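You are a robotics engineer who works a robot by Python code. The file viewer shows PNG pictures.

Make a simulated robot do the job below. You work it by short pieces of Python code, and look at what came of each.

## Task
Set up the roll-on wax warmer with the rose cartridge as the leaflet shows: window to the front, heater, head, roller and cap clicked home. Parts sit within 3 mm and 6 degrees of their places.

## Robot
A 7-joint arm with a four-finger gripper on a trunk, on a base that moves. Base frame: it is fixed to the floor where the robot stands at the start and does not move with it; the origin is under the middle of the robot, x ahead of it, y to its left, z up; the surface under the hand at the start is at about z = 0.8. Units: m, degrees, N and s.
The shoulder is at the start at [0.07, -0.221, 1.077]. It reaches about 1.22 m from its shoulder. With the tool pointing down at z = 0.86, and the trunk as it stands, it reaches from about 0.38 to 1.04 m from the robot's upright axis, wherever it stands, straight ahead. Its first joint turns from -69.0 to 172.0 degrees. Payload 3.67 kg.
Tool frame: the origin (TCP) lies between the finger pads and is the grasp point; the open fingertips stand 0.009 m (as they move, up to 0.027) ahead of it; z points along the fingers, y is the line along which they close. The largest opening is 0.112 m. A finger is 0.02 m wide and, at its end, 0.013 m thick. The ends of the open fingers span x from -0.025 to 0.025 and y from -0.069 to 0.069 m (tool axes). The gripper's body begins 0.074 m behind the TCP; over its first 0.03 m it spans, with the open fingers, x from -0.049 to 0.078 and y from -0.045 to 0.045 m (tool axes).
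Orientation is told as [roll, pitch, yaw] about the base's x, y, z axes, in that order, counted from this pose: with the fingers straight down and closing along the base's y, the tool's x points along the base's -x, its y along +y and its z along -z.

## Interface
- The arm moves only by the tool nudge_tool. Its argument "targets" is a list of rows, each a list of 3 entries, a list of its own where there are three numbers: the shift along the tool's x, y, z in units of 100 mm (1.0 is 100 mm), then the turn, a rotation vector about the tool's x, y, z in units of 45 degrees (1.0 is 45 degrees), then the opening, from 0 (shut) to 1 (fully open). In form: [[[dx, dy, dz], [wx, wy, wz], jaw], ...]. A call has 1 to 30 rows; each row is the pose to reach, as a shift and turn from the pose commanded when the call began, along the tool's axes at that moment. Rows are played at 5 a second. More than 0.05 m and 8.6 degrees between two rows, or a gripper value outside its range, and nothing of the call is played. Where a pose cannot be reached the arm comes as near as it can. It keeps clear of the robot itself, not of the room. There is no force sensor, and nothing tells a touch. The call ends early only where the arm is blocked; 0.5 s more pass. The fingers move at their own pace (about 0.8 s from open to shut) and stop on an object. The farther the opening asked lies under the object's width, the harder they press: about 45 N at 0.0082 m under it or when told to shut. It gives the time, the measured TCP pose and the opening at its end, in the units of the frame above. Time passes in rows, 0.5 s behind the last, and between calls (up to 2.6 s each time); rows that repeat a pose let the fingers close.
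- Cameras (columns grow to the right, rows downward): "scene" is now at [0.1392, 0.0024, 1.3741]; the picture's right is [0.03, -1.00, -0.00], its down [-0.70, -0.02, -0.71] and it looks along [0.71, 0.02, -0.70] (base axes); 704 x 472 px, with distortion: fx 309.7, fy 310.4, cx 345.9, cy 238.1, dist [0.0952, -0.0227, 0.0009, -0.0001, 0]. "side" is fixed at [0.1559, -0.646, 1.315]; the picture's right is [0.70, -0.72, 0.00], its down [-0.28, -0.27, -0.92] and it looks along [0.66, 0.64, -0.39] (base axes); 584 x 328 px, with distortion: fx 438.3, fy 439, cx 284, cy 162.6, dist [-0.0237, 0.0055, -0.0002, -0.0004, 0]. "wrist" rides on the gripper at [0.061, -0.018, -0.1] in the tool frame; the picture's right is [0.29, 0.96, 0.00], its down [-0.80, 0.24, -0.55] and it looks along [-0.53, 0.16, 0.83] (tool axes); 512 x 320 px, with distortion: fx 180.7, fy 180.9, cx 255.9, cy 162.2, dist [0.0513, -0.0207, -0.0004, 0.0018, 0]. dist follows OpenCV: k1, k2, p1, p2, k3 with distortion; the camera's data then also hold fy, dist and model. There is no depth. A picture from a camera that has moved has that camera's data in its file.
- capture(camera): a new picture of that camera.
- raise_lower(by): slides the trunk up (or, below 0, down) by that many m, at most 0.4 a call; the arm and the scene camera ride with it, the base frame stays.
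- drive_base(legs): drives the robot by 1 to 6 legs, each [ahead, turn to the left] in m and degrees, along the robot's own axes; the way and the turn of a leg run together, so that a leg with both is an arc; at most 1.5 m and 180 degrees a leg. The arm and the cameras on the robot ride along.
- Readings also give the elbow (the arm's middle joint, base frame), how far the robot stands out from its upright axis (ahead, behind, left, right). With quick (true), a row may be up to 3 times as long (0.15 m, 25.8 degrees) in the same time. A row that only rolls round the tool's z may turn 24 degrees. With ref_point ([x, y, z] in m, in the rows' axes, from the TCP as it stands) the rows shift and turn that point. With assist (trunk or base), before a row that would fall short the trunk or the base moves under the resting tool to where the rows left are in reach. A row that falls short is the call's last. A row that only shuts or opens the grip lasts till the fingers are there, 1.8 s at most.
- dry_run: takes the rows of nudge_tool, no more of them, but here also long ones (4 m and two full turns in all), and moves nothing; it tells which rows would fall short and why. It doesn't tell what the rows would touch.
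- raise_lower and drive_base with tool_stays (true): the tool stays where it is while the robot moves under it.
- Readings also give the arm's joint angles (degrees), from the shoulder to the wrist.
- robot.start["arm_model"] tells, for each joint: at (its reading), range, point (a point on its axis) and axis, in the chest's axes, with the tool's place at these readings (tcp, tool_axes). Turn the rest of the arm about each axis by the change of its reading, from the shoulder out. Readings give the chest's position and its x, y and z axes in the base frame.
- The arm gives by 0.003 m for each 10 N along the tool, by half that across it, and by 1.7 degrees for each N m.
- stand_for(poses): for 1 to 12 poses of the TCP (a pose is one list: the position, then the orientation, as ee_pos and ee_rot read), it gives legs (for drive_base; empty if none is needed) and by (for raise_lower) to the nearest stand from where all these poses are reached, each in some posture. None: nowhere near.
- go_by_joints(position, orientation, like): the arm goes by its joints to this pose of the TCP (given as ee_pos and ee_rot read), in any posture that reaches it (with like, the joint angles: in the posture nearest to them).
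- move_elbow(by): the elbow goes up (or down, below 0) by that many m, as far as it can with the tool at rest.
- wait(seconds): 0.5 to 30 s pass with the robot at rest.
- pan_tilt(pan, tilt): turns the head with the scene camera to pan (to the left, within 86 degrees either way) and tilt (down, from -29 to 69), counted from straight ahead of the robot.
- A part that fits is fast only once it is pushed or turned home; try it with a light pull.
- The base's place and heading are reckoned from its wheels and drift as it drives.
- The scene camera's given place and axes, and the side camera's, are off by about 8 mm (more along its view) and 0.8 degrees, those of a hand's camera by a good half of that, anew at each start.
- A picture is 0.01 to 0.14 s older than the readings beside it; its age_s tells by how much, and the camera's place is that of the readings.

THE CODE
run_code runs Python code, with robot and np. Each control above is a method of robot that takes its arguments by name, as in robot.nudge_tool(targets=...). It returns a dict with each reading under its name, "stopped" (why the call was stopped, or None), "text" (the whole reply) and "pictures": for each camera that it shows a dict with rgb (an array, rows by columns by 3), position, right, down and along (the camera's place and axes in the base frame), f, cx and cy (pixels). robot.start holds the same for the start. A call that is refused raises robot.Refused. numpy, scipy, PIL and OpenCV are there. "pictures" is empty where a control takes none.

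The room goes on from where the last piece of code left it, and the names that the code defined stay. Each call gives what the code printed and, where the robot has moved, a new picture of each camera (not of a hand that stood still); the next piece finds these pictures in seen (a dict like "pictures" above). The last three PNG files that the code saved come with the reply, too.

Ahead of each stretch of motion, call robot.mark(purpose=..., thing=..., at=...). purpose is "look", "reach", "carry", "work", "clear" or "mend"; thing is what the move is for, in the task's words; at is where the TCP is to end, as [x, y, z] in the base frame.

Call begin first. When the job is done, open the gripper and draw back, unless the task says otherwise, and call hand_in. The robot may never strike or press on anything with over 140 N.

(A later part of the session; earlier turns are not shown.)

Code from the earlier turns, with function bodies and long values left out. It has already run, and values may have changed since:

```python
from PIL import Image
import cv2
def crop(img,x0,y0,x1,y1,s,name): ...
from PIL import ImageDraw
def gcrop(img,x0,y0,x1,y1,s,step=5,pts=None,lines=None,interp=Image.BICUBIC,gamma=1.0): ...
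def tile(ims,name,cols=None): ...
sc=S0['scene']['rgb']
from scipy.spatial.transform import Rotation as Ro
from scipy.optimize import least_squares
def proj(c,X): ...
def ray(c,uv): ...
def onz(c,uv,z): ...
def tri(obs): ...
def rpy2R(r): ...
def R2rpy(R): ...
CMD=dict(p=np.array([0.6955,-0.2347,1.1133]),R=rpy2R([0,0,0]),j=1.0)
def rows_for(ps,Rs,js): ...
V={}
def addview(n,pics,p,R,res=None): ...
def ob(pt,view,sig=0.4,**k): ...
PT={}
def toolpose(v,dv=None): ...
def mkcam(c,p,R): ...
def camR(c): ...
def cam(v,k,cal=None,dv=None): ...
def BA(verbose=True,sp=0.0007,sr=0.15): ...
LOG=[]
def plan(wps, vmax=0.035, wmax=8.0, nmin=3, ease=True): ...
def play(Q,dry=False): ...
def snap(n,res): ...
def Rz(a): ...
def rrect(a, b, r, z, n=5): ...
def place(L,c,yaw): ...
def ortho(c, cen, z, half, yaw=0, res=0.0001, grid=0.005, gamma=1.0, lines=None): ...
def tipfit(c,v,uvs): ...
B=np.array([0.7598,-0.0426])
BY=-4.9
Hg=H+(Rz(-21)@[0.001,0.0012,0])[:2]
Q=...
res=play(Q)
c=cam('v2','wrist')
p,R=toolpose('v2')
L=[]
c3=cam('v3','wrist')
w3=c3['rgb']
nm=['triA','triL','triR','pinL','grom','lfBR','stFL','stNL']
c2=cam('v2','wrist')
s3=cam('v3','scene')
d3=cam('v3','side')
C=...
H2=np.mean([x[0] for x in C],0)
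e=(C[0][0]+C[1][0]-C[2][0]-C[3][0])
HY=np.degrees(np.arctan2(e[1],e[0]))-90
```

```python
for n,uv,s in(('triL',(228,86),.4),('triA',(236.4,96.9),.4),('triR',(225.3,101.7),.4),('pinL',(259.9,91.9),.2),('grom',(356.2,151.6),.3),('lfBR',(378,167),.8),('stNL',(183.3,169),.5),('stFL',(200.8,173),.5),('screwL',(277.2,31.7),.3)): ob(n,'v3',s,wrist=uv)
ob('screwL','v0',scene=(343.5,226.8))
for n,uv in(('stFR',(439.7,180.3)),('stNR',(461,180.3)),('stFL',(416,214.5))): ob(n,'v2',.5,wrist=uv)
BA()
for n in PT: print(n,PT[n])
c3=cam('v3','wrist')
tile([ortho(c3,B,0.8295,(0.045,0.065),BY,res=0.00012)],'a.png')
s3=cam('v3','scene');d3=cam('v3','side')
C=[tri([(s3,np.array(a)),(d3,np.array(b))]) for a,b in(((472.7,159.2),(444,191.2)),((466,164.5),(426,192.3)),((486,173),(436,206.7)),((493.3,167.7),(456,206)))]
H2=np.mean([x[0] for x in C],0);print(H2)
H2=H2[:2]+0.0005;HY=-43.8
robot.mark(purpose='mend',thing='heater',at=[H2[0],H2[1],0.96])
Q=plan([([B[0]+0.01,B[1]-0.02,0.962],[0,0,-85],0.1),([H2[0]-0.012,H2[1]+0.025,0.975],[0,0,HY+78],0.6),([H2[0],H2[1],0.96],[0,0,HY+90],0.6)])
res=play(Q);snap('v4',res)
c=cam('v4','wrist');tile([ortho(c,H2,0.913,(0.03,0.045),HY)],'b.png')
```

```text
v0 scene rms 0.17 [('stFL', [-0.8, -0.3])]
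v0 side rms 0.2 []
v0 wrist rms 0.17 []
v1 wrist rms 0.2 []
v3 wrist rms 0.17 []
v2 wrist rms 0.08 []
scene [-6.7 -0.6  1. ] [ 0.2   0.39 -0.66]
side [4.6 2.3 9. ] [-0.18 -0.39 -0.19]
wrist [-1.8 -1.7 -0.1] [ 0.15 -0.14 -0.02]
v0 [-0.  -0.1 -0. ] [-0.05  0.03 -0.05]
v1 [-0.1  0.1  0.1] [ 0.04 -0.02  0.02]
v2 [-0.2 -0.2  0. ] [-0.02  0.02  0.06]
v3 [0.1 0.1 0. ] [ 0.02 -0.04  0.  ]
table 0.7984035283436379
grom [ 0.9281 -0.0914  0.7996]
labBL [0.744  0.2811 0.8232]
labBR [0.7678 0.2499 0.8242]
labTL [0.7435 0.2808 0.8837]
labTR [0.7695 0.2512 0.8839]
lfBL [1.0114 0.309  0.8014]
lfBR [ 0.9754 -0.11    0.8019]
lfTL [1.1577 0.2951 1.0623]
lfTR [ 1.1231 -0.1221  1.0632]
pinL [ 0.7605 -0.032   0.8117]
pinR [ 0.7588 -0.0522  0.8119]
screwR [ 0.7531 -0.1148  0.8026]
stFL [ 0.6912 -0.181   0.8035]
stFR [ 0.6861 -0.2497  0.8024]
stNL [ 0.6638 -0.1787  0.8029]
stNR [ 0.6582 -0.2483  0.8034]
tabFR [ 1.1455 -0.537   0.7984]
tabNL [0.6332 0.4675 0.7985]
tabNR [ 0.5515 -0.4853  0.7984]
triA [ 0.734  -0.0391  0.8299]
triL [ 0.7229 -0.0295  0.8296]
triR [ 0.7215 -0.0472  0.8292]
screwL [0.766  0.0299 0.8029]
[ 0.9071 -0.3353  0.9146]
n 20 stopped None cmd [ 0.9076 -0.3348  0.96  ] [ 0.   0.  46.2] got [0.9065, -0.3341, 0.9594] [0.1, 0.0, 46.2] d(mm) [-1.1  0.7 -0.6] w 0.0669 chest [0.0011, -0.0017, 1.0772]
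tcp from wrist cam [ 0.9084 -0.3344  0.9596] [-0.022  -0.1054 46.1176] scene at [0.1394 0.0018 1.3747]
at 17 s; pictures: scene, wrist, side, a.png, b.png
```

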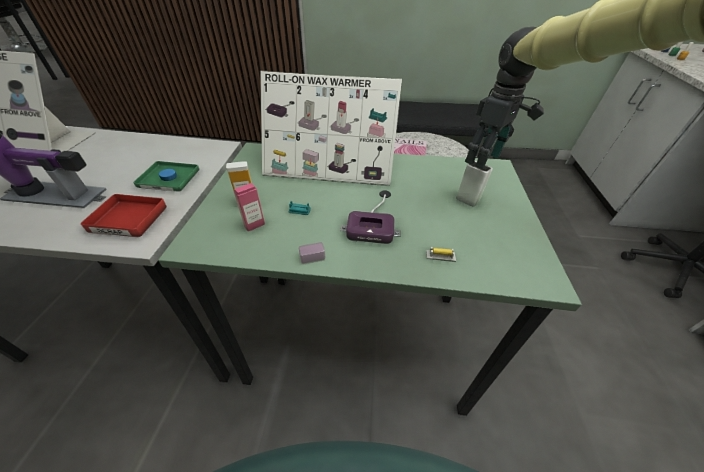

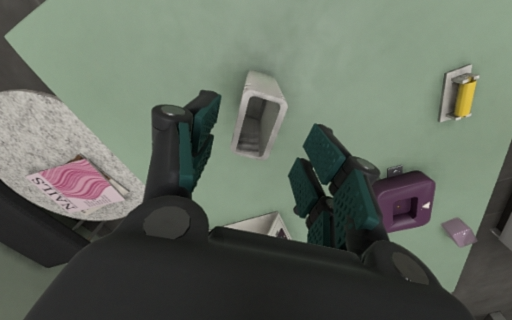

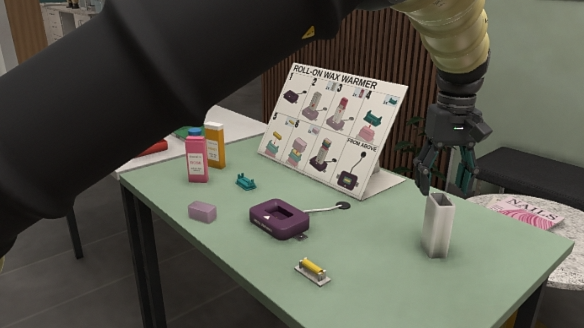

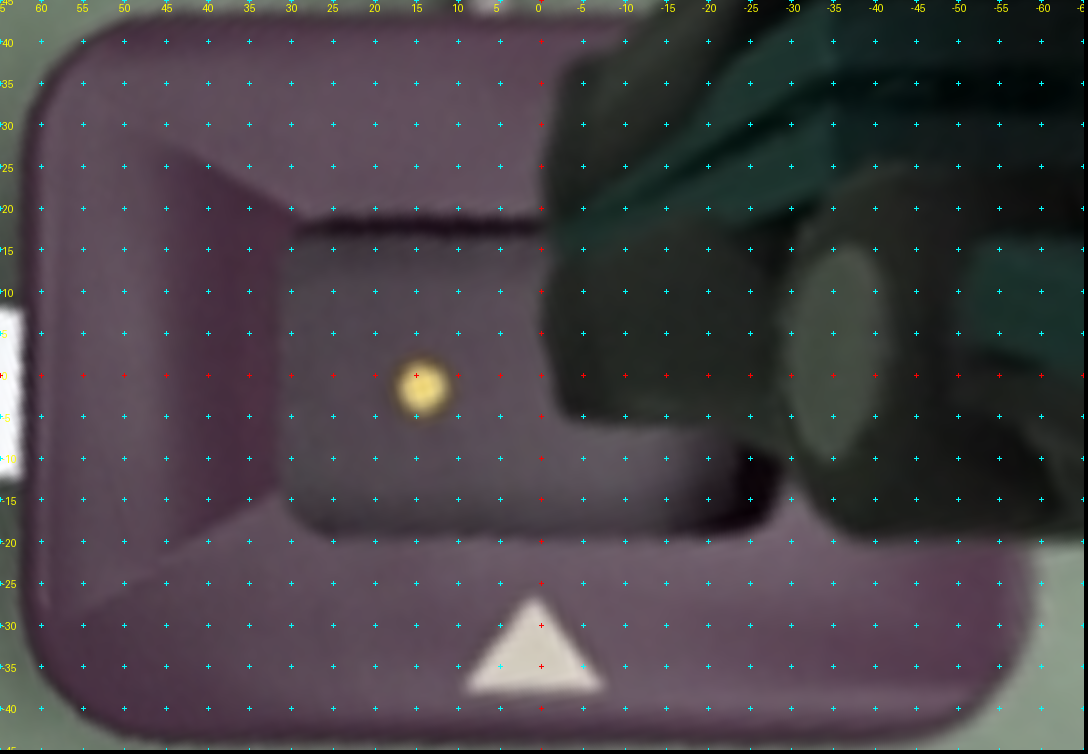

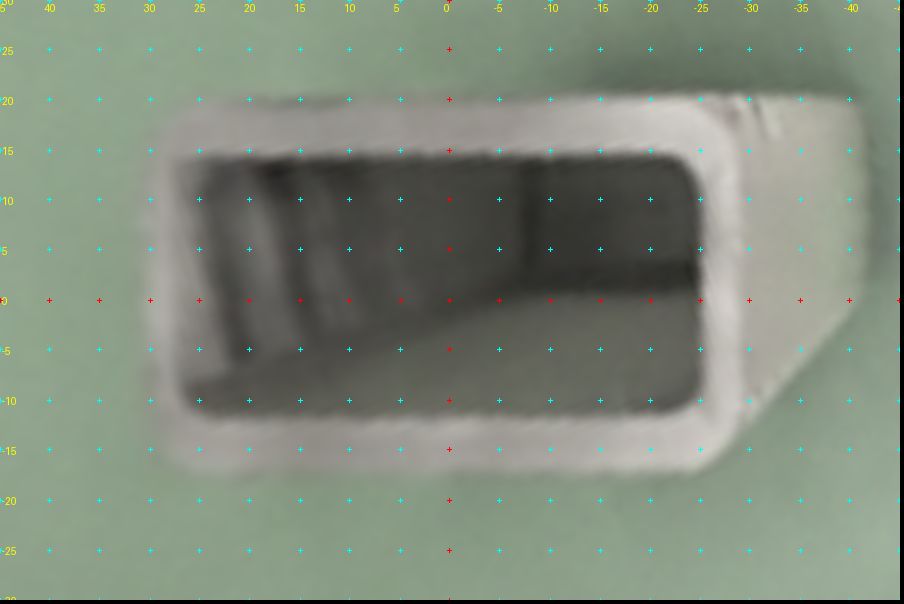

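```python
Hg=H2+(Rz(HY)@[0.0014,0.001,0])[:2];yw=HY+90.2
robot.mark(purpose='mend',thing='heater',at=[Hg[0],Hg[1],0.905])
Q=plan([([Hg[0],Hg[1],0.905],[0,0,yw],0.47)],vmax=0.02)
Q=np.vstack([Q,Q[-1],np.r_[Q[-1,:6],0.0],np.r_[Q[-1,:6],0.0]])
res=play(Q);snap('v5',res)
robot.mark(purpose='carry',thing='heater',at=[Hg[0],Hg[1],0.95])
Q=plan([([Hg[0],Hg[1],0.95],[0,0,yw],0)],vmax=0.012)
res=play(Q);snap('v6',res)
tile([ortho(cam('v5','wrist'),Hg,0.913,(0.035,0.045),yw-90,gamma=.7),ortho(cam('v6','wrist'),Hg,0.958,(0.035,0.045),yw-90,gamma=.7)],'a.png')
tile([gcrop(V['v6']['pics']['scene']['rgb'],445,120,520,215,8,gamma=.7),gcrop(V['v6']['pics']['side']['rgb'],405,140,480,268,6,gamma=.7)],'b.png')
```

```text
n 7 stopped None cmd [ 0.9093 -0.3351  0.905 ] [ 0.   0.  46.4] got [0.9088, -0.3366, 0.9049] [0.3, 0.0, 46.6] d(mm) [-0.5 -1.5 -0.1] w 0.038 chest [0.001, -0.0014, 1.0772]
tcp from wrist cam [ 0.9093 -0.3343  0.9044] [ 0.1927 -0.0168 46.5182] scene at [0.1393 0.0022 1.3747]
n 6 stopped None cmd [ 0.9093 -0.3351  0.95  ] [ 0.   0.  46.4] got [0.9079, -0.3353, 0.9487] [0.3, 0.0, 46.6] d(mm) [-1.4 -0.2 -1.3] w 0.038 chest [0.0011, -0.0016, 1.0772]
tcp from wrist cam [ 0.9092 -0.3344  0.9481] [ 0.1952  0.0403 46.467 ] scene at [0.1395 0.0019 1.3748]
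at 20 s; pictures: scene, wrist, side, a.png, b.png
```

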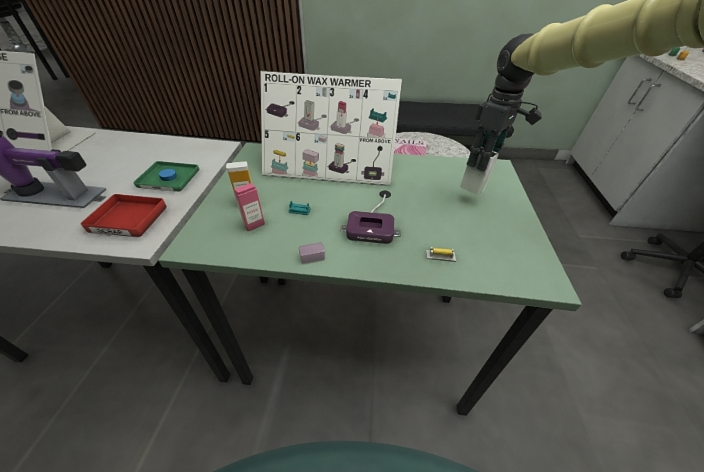

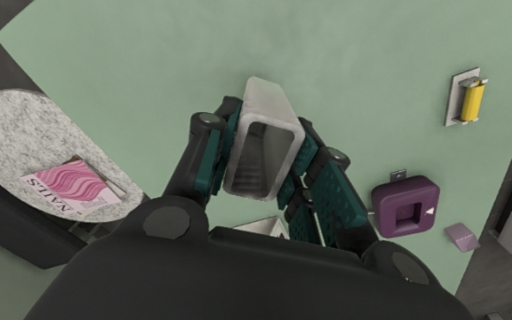

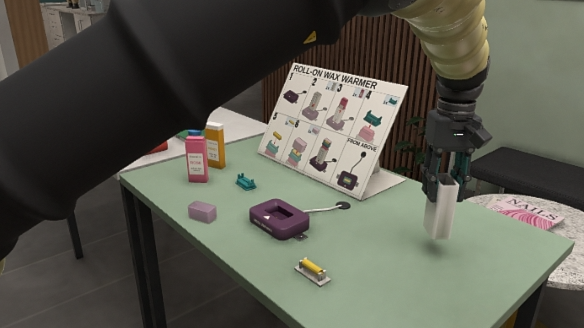

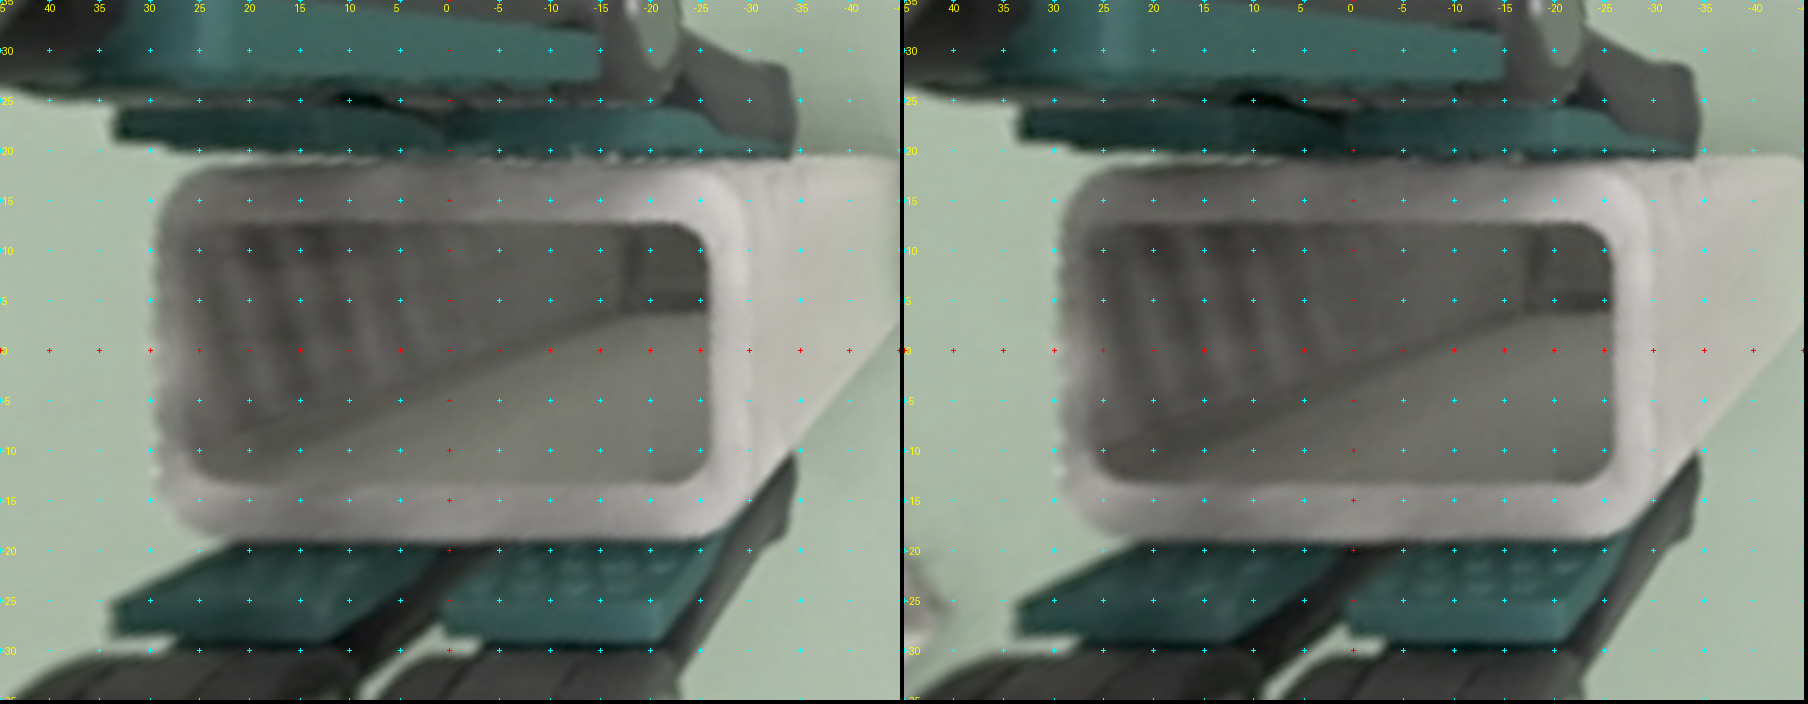

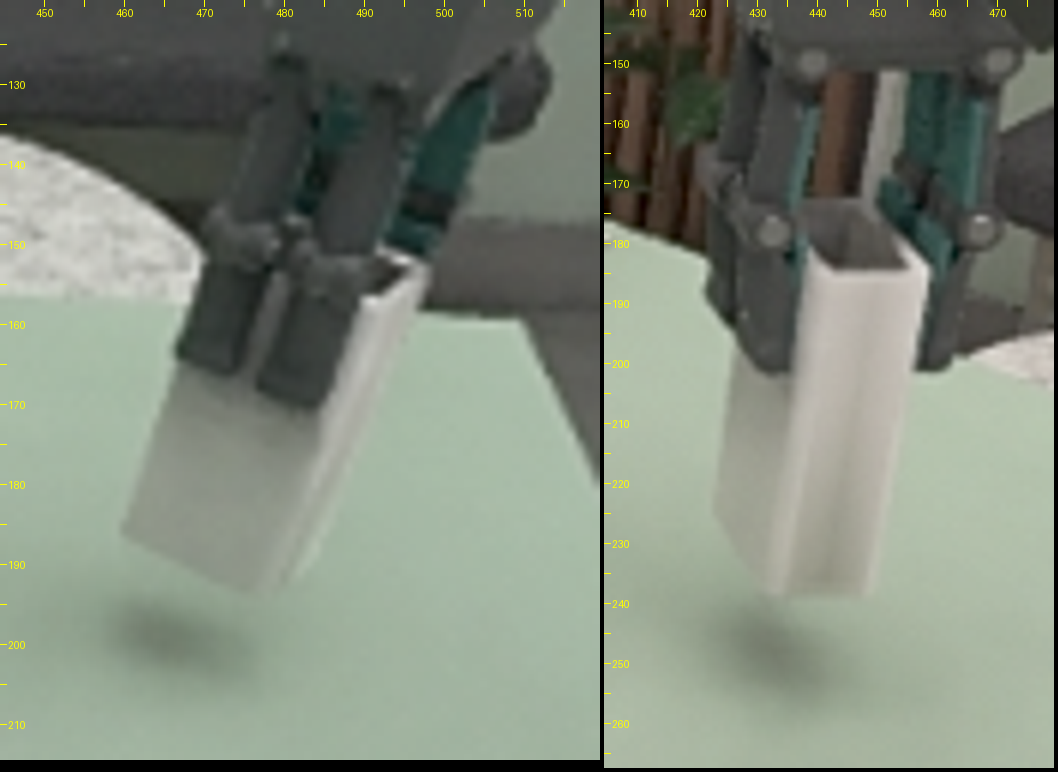

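```python
B=np.array([0.7598,-0.0426])+(Rz(BY)@[-0.0002,0.0009,0])[:2];print(B)
robot.mark(purpose='carry',thing='heater',at=[B[0],B[1],0.944])
Q=plan([([0.84,-0.2,0.96],[0,0,-25],0),([B[0]+0.004,B[1]-0.01,0.957],[0,0,-87],0),([B[0],B[1],0.944],[0,0,-94.9],0)],wmax=7)
res=play(Q);snap('v7',res)
c=cam('v7','wrist');tile([gcrop(c['rgb'],170,10,370,230,5)],'a.png')
tile([gcrop(V['v7']['pics']['scene']['rgb'],335,150,410,250,9),gcrop(V['v7']['pics']['side']['rgb'],240,130,320,248,8)],'b.png')
```

```text
[ 0.7597 -0.0417]
n 20 stopped None cmd [ 0.7597 -0.0417  0.944 ] [  0.    0.  -94.9] got [0.7599, -0.0428, 0.944] [0.2, -0.3, -94.8] d(mm) [ 0.2 -1.1  0. ] w 0.038 chest [0.0017, 0.0005, 1.0763]
tcp from wrist cam [ 0.7595 -0.041   0.9433] [  0.2131  -0.1034 -94.8271] scene at [0.1397 0.0026 1.3734]
at 25 s; pictures: scene, wrist, side, a.png, b.png
```

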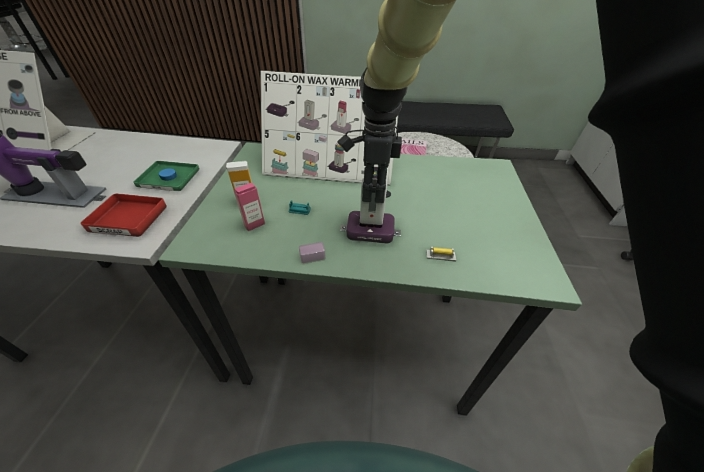

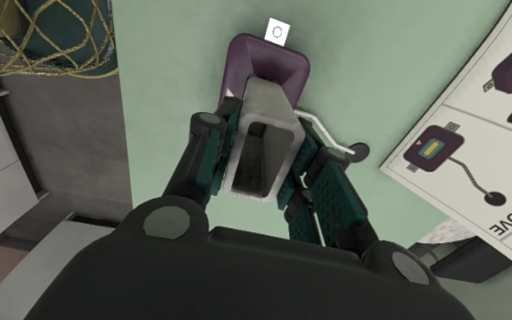

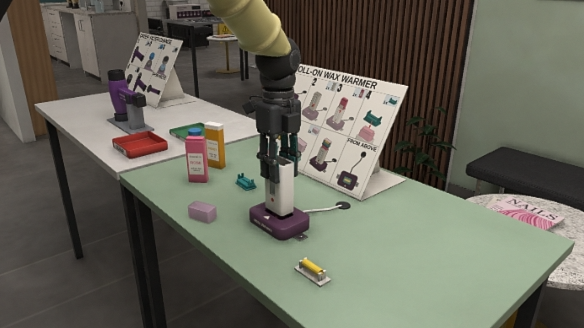

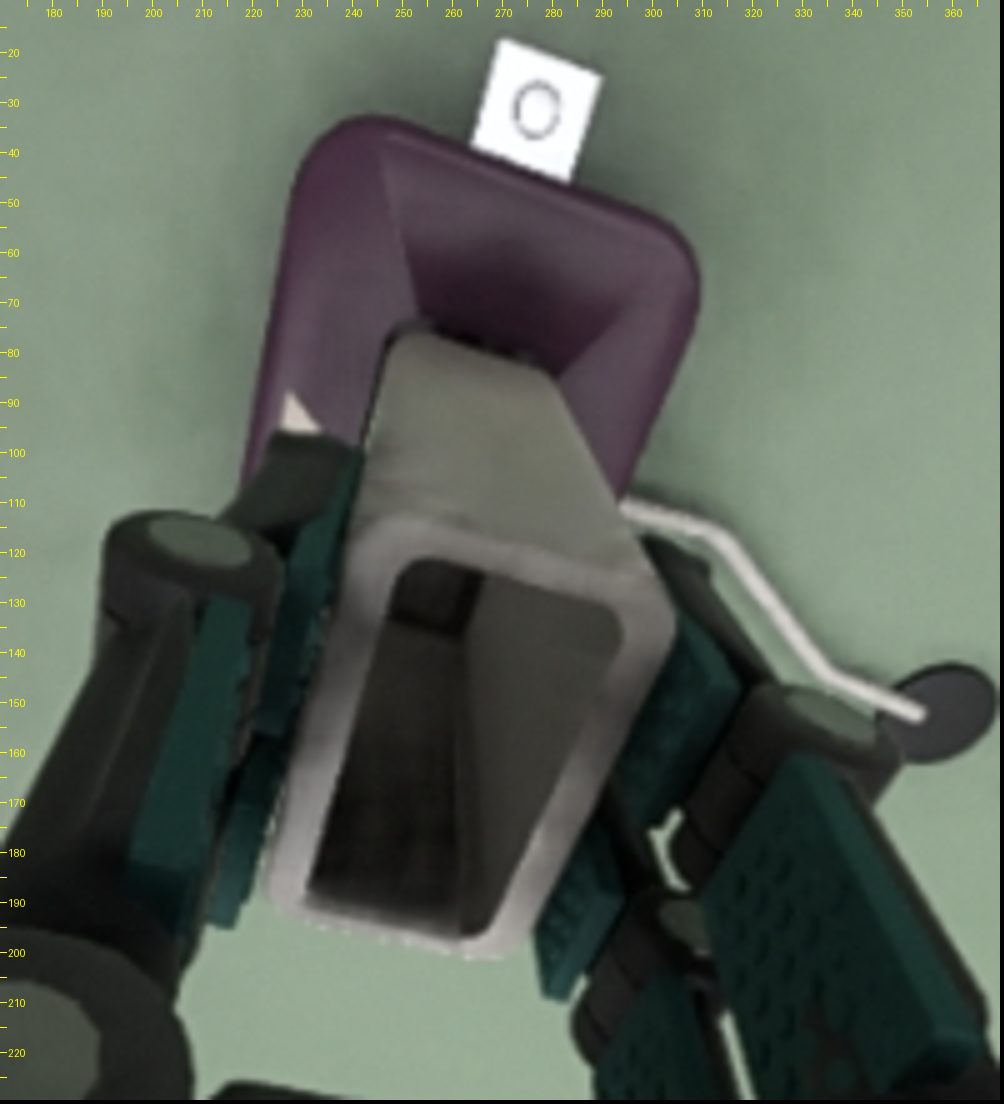

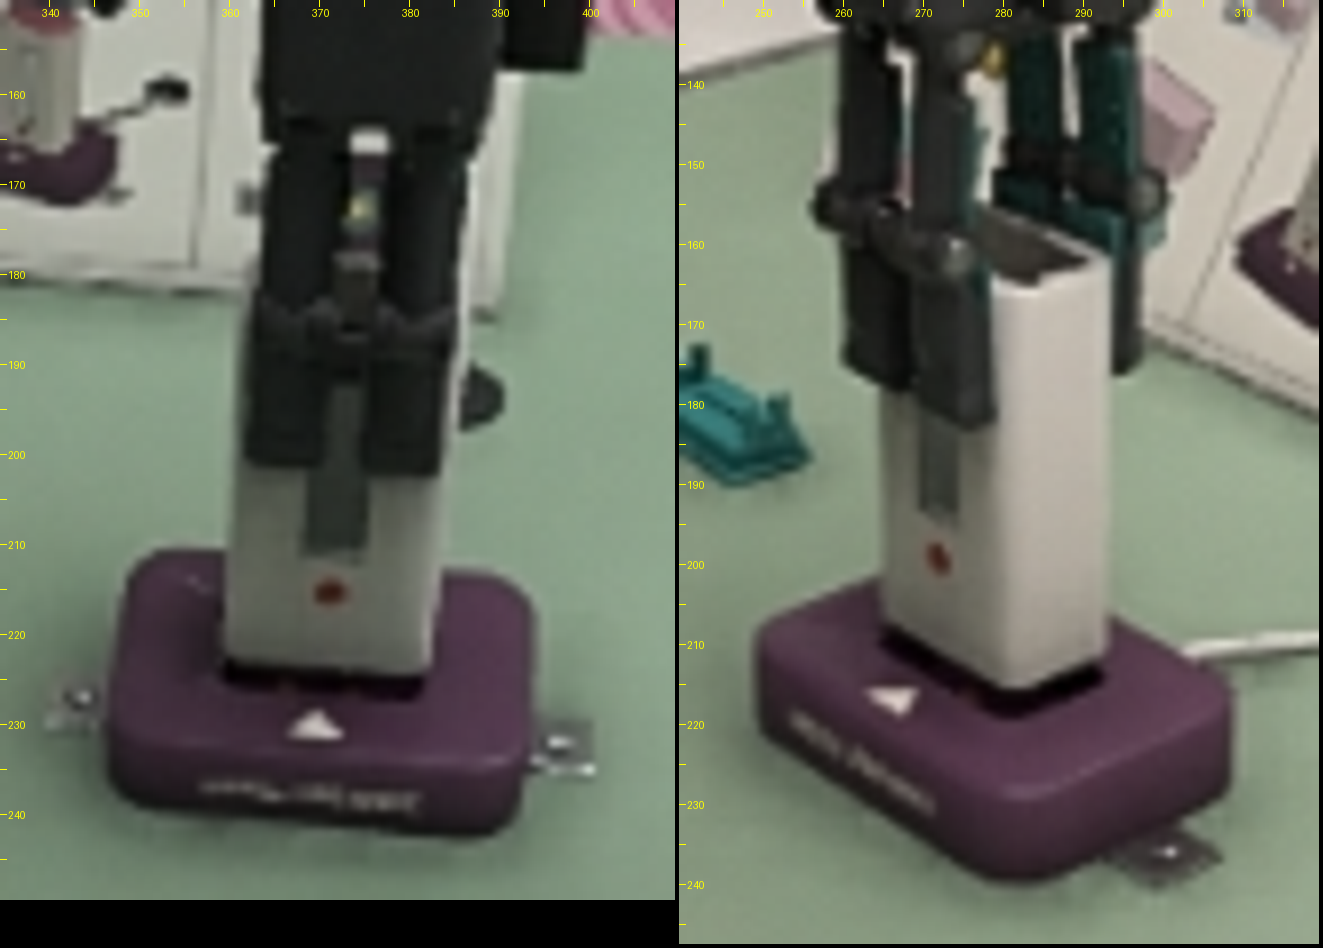

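```python
c=cam('v7','wrist')
tile([ortho(c,B,0.8295,(0.045,0.08),BY,res=0.00018,gamma=.7),ortho(cam('v3','wrist'),B,0.8295,(0.045,0.08),BY,res=0.00018,gamma=.7),ortho(c,B,0.8295,(0.03,0.045),BY,gamma=.6),ortho(c,B,0.8370,(0.03,0.045),BY,gamma=.6)],'a.png',2)
def boxlines(c,cen,yaw,a,b,r,zs,col=(255,0,0)):
    return [(proj(c,place(rrect(a,b,r,z),cen[:2],yaw)),col) for z in zs]
tile([gcrop(cam('v7',k)['rgb'],*w,16,lines=boxlines(cam('v7',k),B,BY,.01875,.0297,.006,[0.837])+boxlines(cam('v7',k),B,BY,.0193,.0302,.006,[0.8295],(0,255,255))) for k,w in(('scene',(350,205,392,236)),('side',(257,195,302,226)))],'b.png')
```

```text
at 25 s; pictures: a.png, b.png
```

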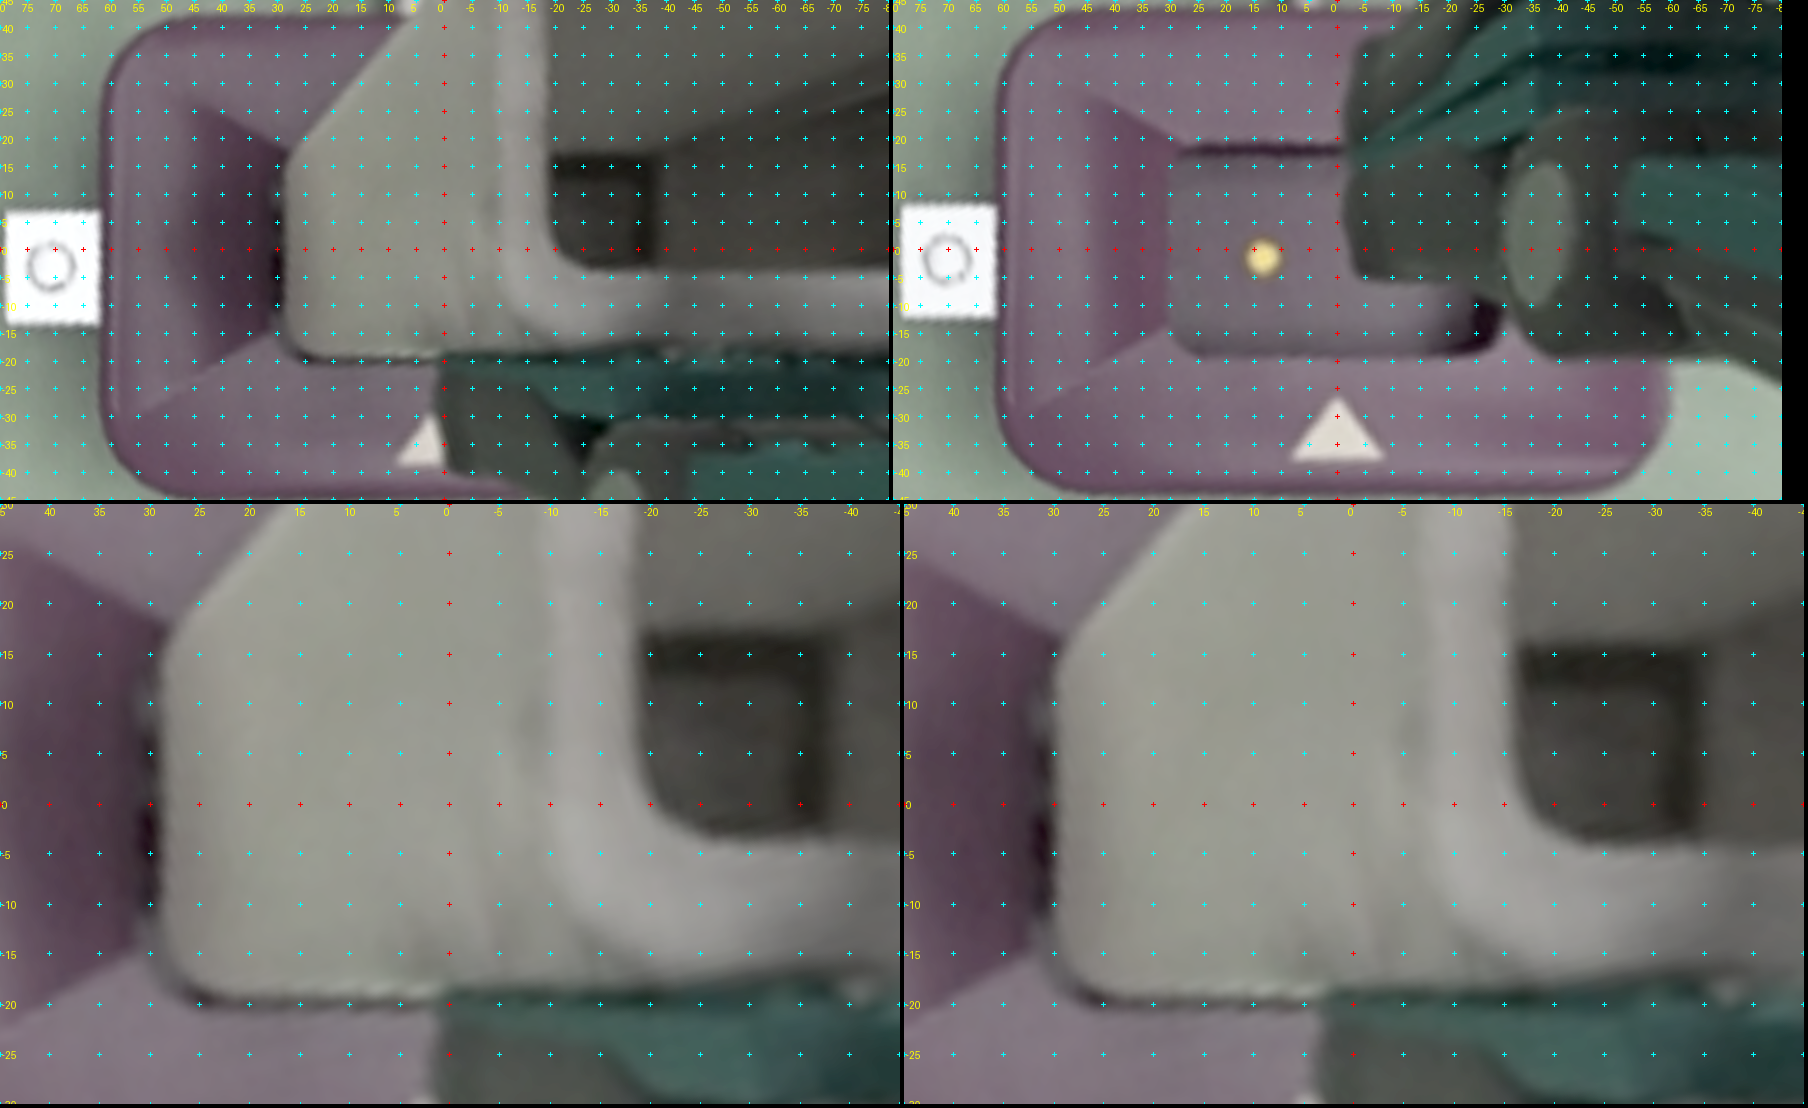

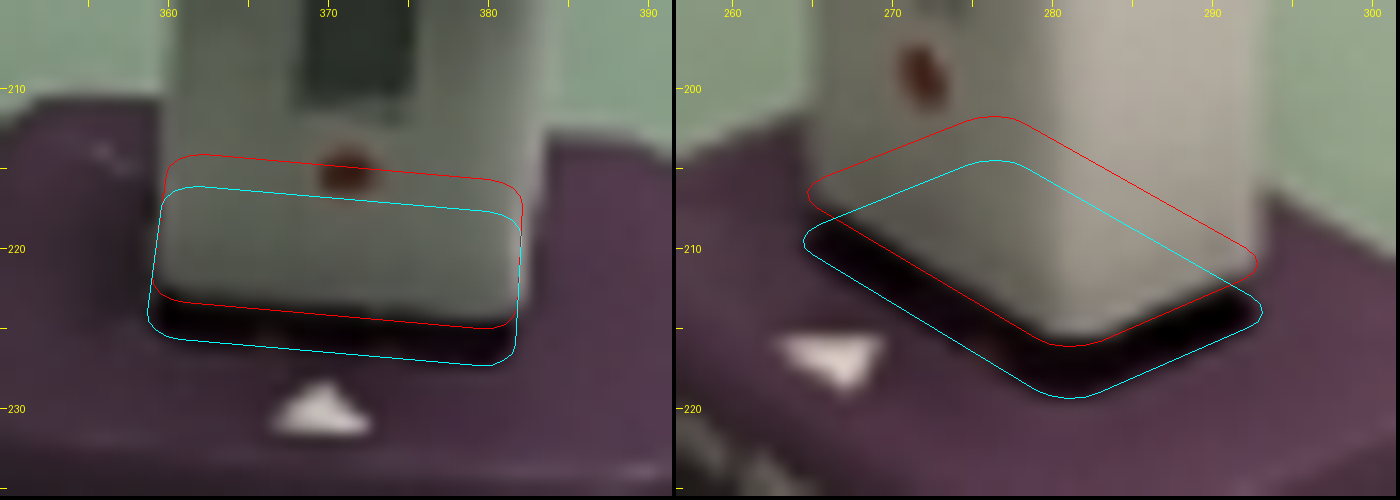

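```python
Bi=B+(Rz(BY)@[-0.0007,0.0003,0])[:2]
robot.mark(purpose='carry',thing='heater',at=[Bi[0],Bi[1],0.926])
Q=np.array([np.r_[Bi,z,0,0,-94.9,0] for z in(0.942,0.939,0.935,0.930,0.926)])
res=play(Q)
if abs(res['ee_pos'][2]-0.926)<0.003 and res['width']>0.03:
    robot.mark(purpose='work',thing='heater',at=[Bi[0],Bi[1],0.9175])
    Q=np.array([np.r_[Bi,z,0,0,-94.9,0] for z in(0.921,0.917,0.913,0.910,0.908)])
    res=play(Q)
snap('v8',res)
c=cam('v8','wrist');tile([gcrop(c['rgb'],170,10,370,230,4),ortho(c,Bi,CMD['p'][2]+0.008,(0.035,0.045),BY,gamma=.7)],'a.png')
tile([gcrop(V['v8']['pics']['scene']['rgb'],335,150,410,250,9),gcrop(V['v8']['pics']['side']['rgb'],240,130,320,248,8)],'b.png')
```

```text
n 5 stopped None cmd [ 0.759  -0.0413  0.926 ] [  0.    0.  -94.9] got [0.759, -0.0418, 0.9264] [0.2, -0.3, -94.8] d(mm) [-0.  -0.5  0.4] w 0.038 chest [0.0017, 0.0005, 1.0763]
n 5 stopped None cmd [ 0.759  -0.0413  0.908 ] [  0.    0.  -94.9] got [0.7584, -0.0412, 0.9193] [0.2, -0.3, -94.7] d(mm) [-0.6  0.1 11.3] w 0.038 chest [-0.0022, 0.0012, 1.0765]
tcp from wrist cam [ 0.7593 -0.0389  0.9194] [  0.1082  -0.07   -94.765 ] scene at [0.137  0.0029 1.3744]
at 27 s; pictures: scene, wrist, side, a.png, b.png
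```

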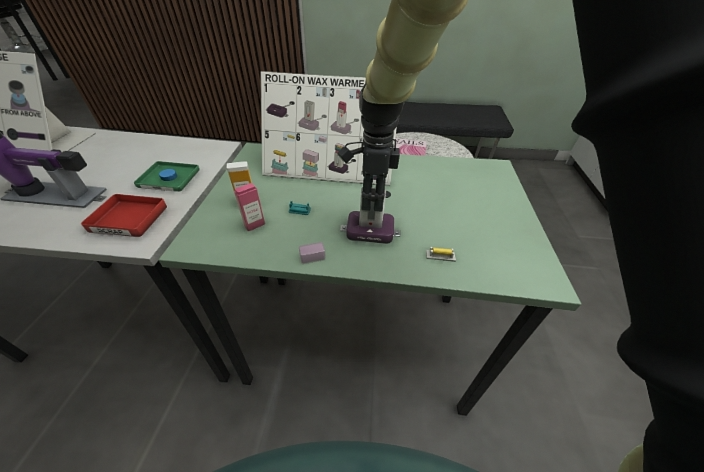

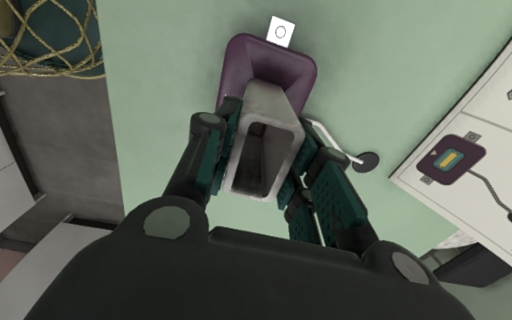

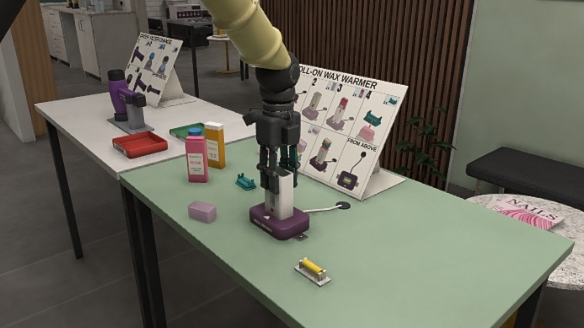

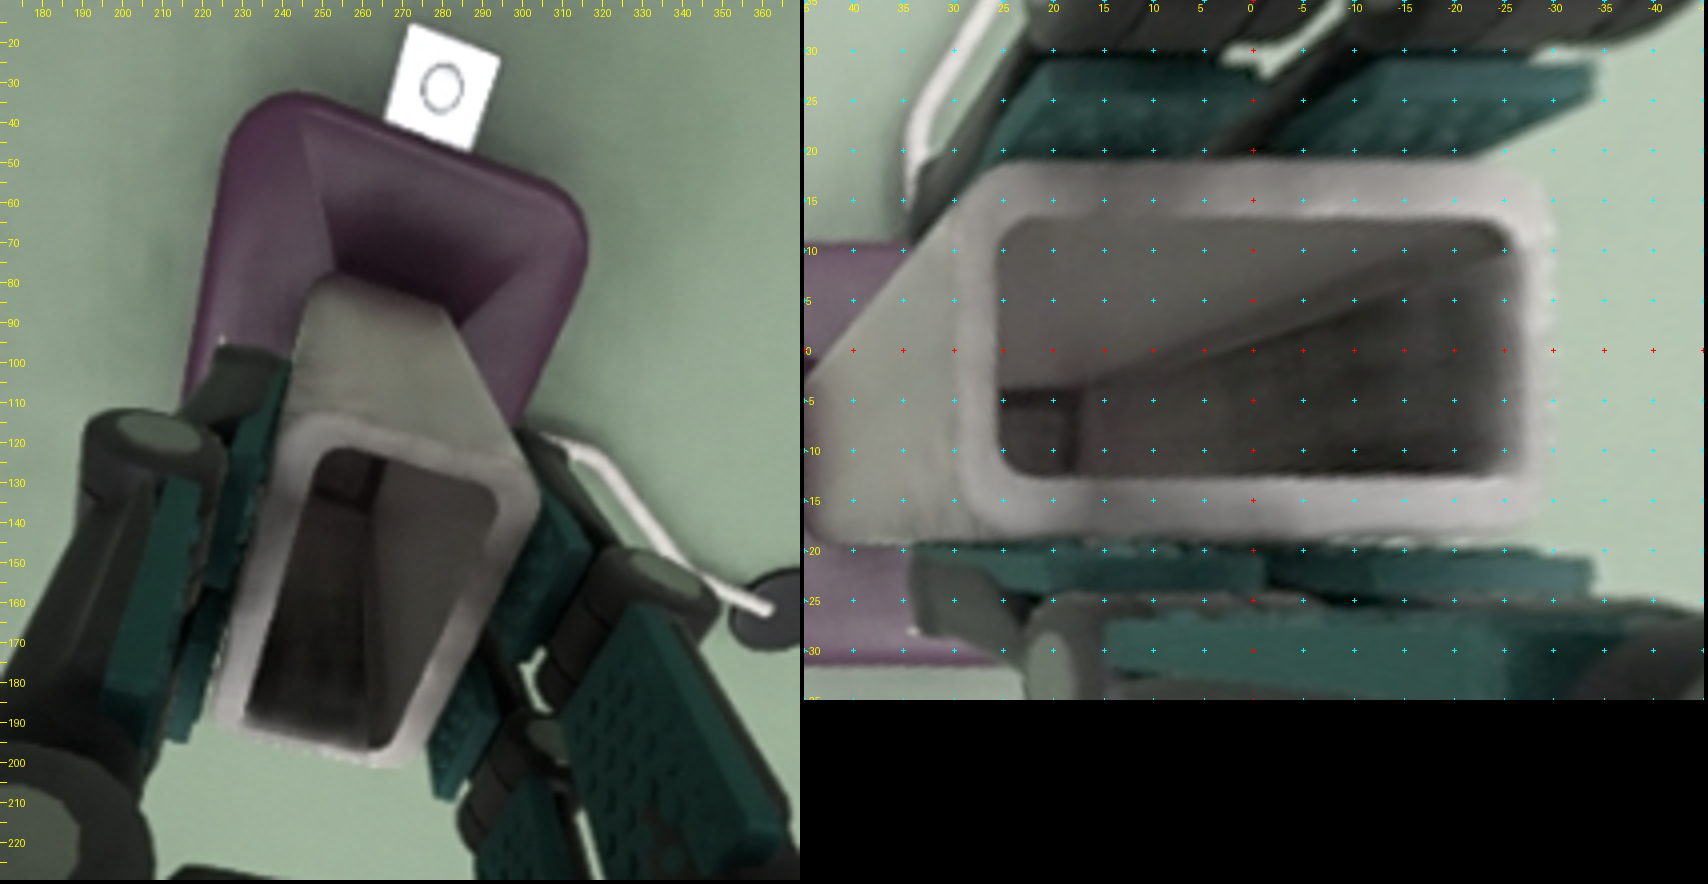

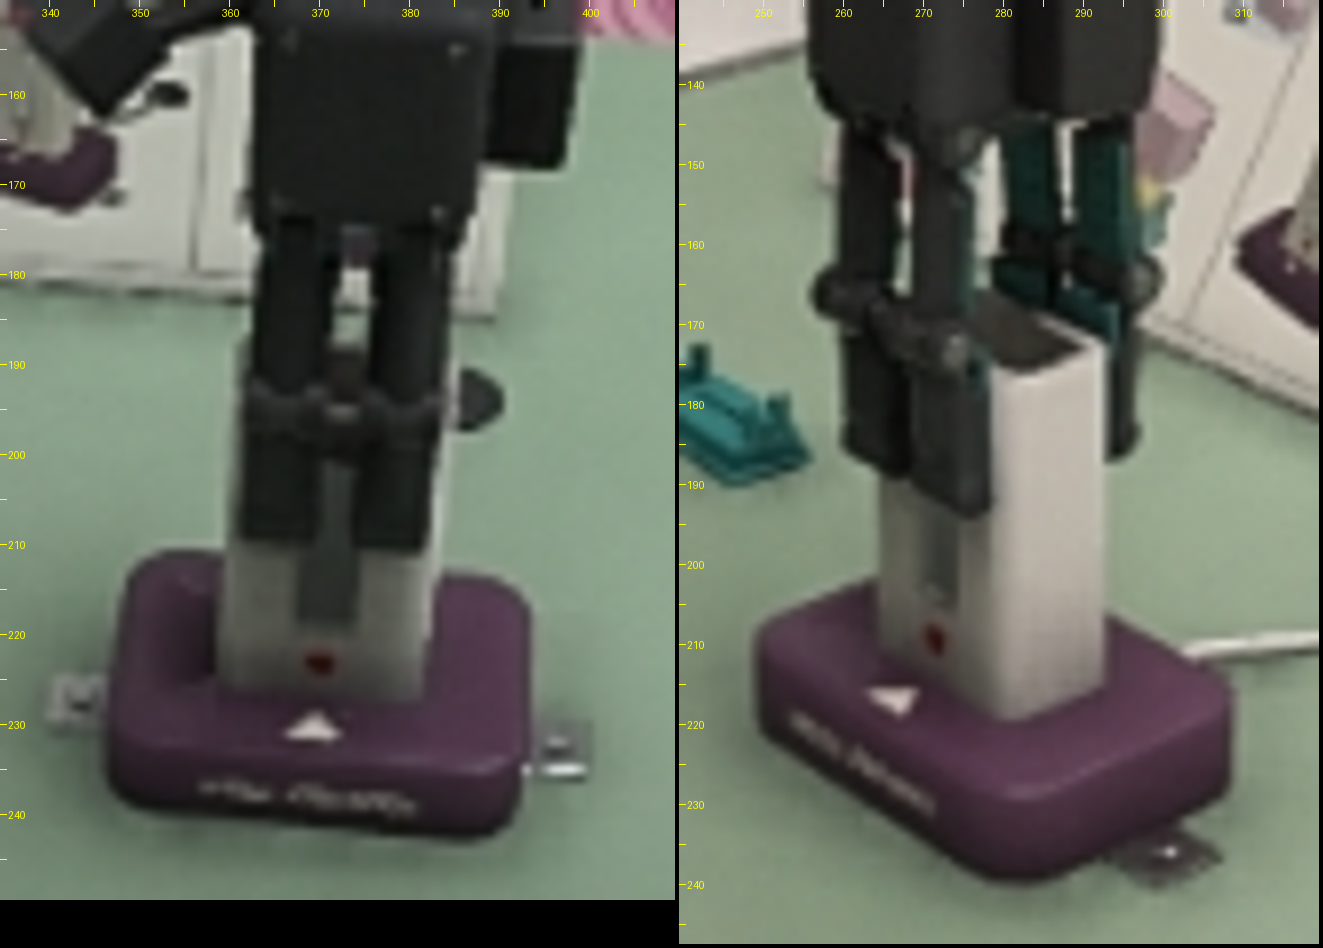

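```python
robot.mark(purpose='work',thing='heater',at=[Bi[0],Bi[1],0.923])
Q=np.array([np.r_[Bi,z,0,0,-94.9,0] for z in(0.914,0.920,0.923,0.923)])
res=play(Q);snap('v9',res)
def track(va,vb,k,uv,h=7):
    # follow a patch from view va to view vb
    a=cv2.cvtColor(V[va]['pics'][k]['rgb'],cv2.COLOR_RGB2GRAY);b=cv2.cvtColor(V[vb]['pics'][k]['rgb'],cv2.COLOR_RGB2GRAY)
    b=np.clip(b*(a.mean()/b.mean()),0,255).astype(np.uint8)
    p0=np.array(uv,np.float32).reshape(-1,1,2)
    p1,st,er=cv2.calcOpticalFlowPyrLK(a,b,p0,None,winSize=(2*h+1,2*h+1),maxLevel=1)
    return p1.reshape(-1,2)
def relmove(va,vb,uvz,h=7):
    # true tool translation between two wrist views from tracked points of known height
    ca=cam(va,'wrist');uv=[u[:2] for u in uvz];X=np.array([onz(ca,u[:2],u[2]) for u in uvz]);q=track(va,vb,'wrist',uv,h)
    def f(x):
        c=mkcam(ca,ca['position']+x[:3],Ro.from_rotvec(x[3:]).as_matrix()@ca['R'])
        return np.r_[(proj(c,X)-q).ravel()/0.1,x[3:]/np.radians(0.1)]
    s=least_squares(f,np.zeros(6),x_scale=0.001,loss='soft_l1');return (s.x[:3]*1000).round(2),np.degrees(s.x[3:]).round(2),(s.fun[:-3]*.1).round(1)
V['v8']['p']=np.r_[Bi,0.9195]
pts=[(280,31,.80),(272,16,.80),(294,24,.80),(243,33,.825),(315,64,.825),(391,179,.80),(367,162,.80),(473,137,.84),(426,180,.815)]
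print(relmove('v8','v9',pts))
print(track('v8','v9','side',[(271.5,209.5),(274,173)],4))
```

```text
n 4 stopped None cmd [ 0.759  -0.0413  0.923 ] [  0.    0.  -94.9] got [0.7583, -0.0412, 0.9193] [0.2, -0.3, -94.7] d(mm) [-0.7  0.1 -3.7] w 0.038 chest [0.0014, 0.0001, 1.0758]
tcp from wrist cam [ 0.7594 -0.0389  0.9194] [  0.1198  -0.0654 -94.7639] scene at [0.1403 0.0026 1.3733]
(array([ 0.  , -0.03,  0.04]), array([ 0.01, -0.  ,  0.  ]), array([-0. , -0. , -0. , -0. , -0. , -0. ,  0.1, -0. , -0. ,  0. ,  0. , -0. , -0. ,  0. ,  0. , -0. , -0. ,  0. ]))
[[271.5688 209.5666]
 [274.0104 172.9883]]
at 28 s; pictures: scene, wrist, side
```

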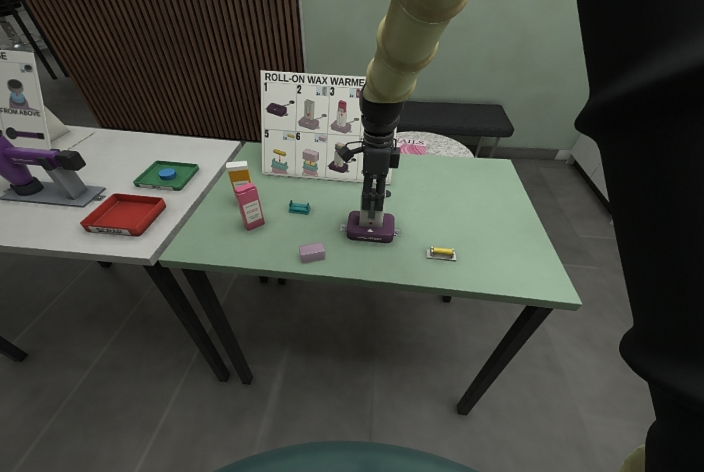

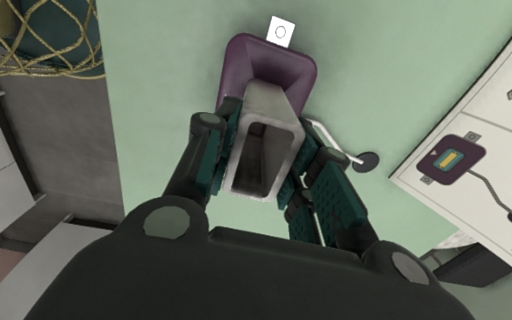

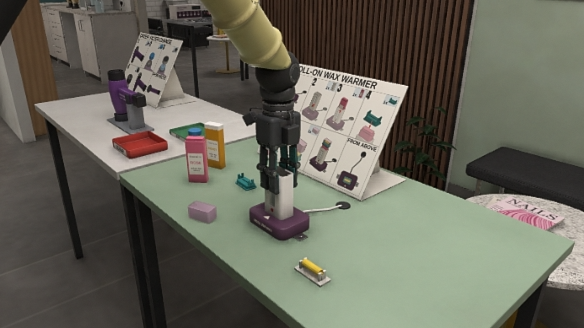

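```python
s0,d0,w0=cam('v0','scene'),cam('v0','side'),cam('v0','wrist')
for nme,obs in dict(topNL=[(s0,(237.2,191.7)),(d0,(185.3,138.7)),(w0,(492.3,189.5))],topNR=[(s0,(254.7,185.8)),(d0,(203,139)),(w0,(467.5,196.3))],
   honey=[(s0,(236.2,164.3)),(d0,(213,123.3)),(w0,(460,229))]).items():
    print(nme,tri([(c,np.array(u)) for c,u in obs]))
C0=np.array([0.7655,0.2733]);CY=39.4
tile([ortho(c,C0,0.921,(0.025,0.04),CY,res=0.00015) for c in(s0,d0,w0)]+[ortho(c,C0,0.7985,(0.025,0.04),CY,res=0.00015) for c in(s0,d0,w0)],'a.png',3)
def facade(c,cen,yaw,xl,hy,z0,z1,res=0.0001,grid=0.005,gamma=1.0,axis='x'):
    # view of a vertical plane: axis 'x': plane local x=xl, left=+y ; axis 'y': plane local y=xl, right=+x
    zs=np.arange(z1,z0,-res);ys=np.arange(hy,-hy,-res);Y,Z=np.meshgrid(ys,zs)
    L=np.c_[np.full(Y.size,xl),Y.ravel(),Z.ravel()] if axis=='x' else np.c_[-Y.ravel(),np.full(Y.size,xl),Z.ravel()]
    uv=proj(c,place(L,cen[:2],yaw)).astype(np.float32).reshape(len(zs),len(ys),2)
    a=cv2.remap(c['rgb'],uv[...,0],uv[...,1],cv2.INTER_CUBIC)
    if gamma!=1.0: a=(255*(a/255.)**gamma).astype(np.uint8)
    im=Image.fromarray(a);d=ImageDraw.Draw(im)
    for i in range(int(np.ceil(z0/grid)),int(z1/grid)+1):
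        r_=(z1-i*grid)/res;d.text((2,r_-5),'%d'%round(i*grid*1000),fill=(255,255,0))
        for j in range(-int(hy/grid),int(hy/grid)+1):
            c_=(hy-j*grid)/res
            d.text((c_-6,2),'%d'%round(j*grid*1000*(1 if axis=='x' else -1)),fill=(255,255,0))
            col=(255,0,0) if j==0 else (0,255,255)
            d.line([c_-2,r_,c_+2,r_],fill=col);d.line([c_,r_-2,c_,r_+2],fill=col)
    return im
tile([facade(c,C0,CY,-0.012,0.04,0.79,0.935,res=0.00018) for c in(s0,d0,w0)],'b.png')
```

```text
topNL (array([0.7453, 0.2852, 0.9223]), array([-0.066 ,  0.4777,  0.2115, -0.6012, -0.0615, -0.0768]))
topNR (array([0.7743, 0.2506, 0.9225]), array([-0.073 , -0.1803, -0.3434, -0.5147, -0.3365, -0.347 ]))
honey (array([0.8591, 0.3179, 0.9283]), array([-0.1074, -0.2319,  0.177 ,  0.0284,  0.0473, -0.2608]))
at 28 s; pictures: a.png, b.png
```

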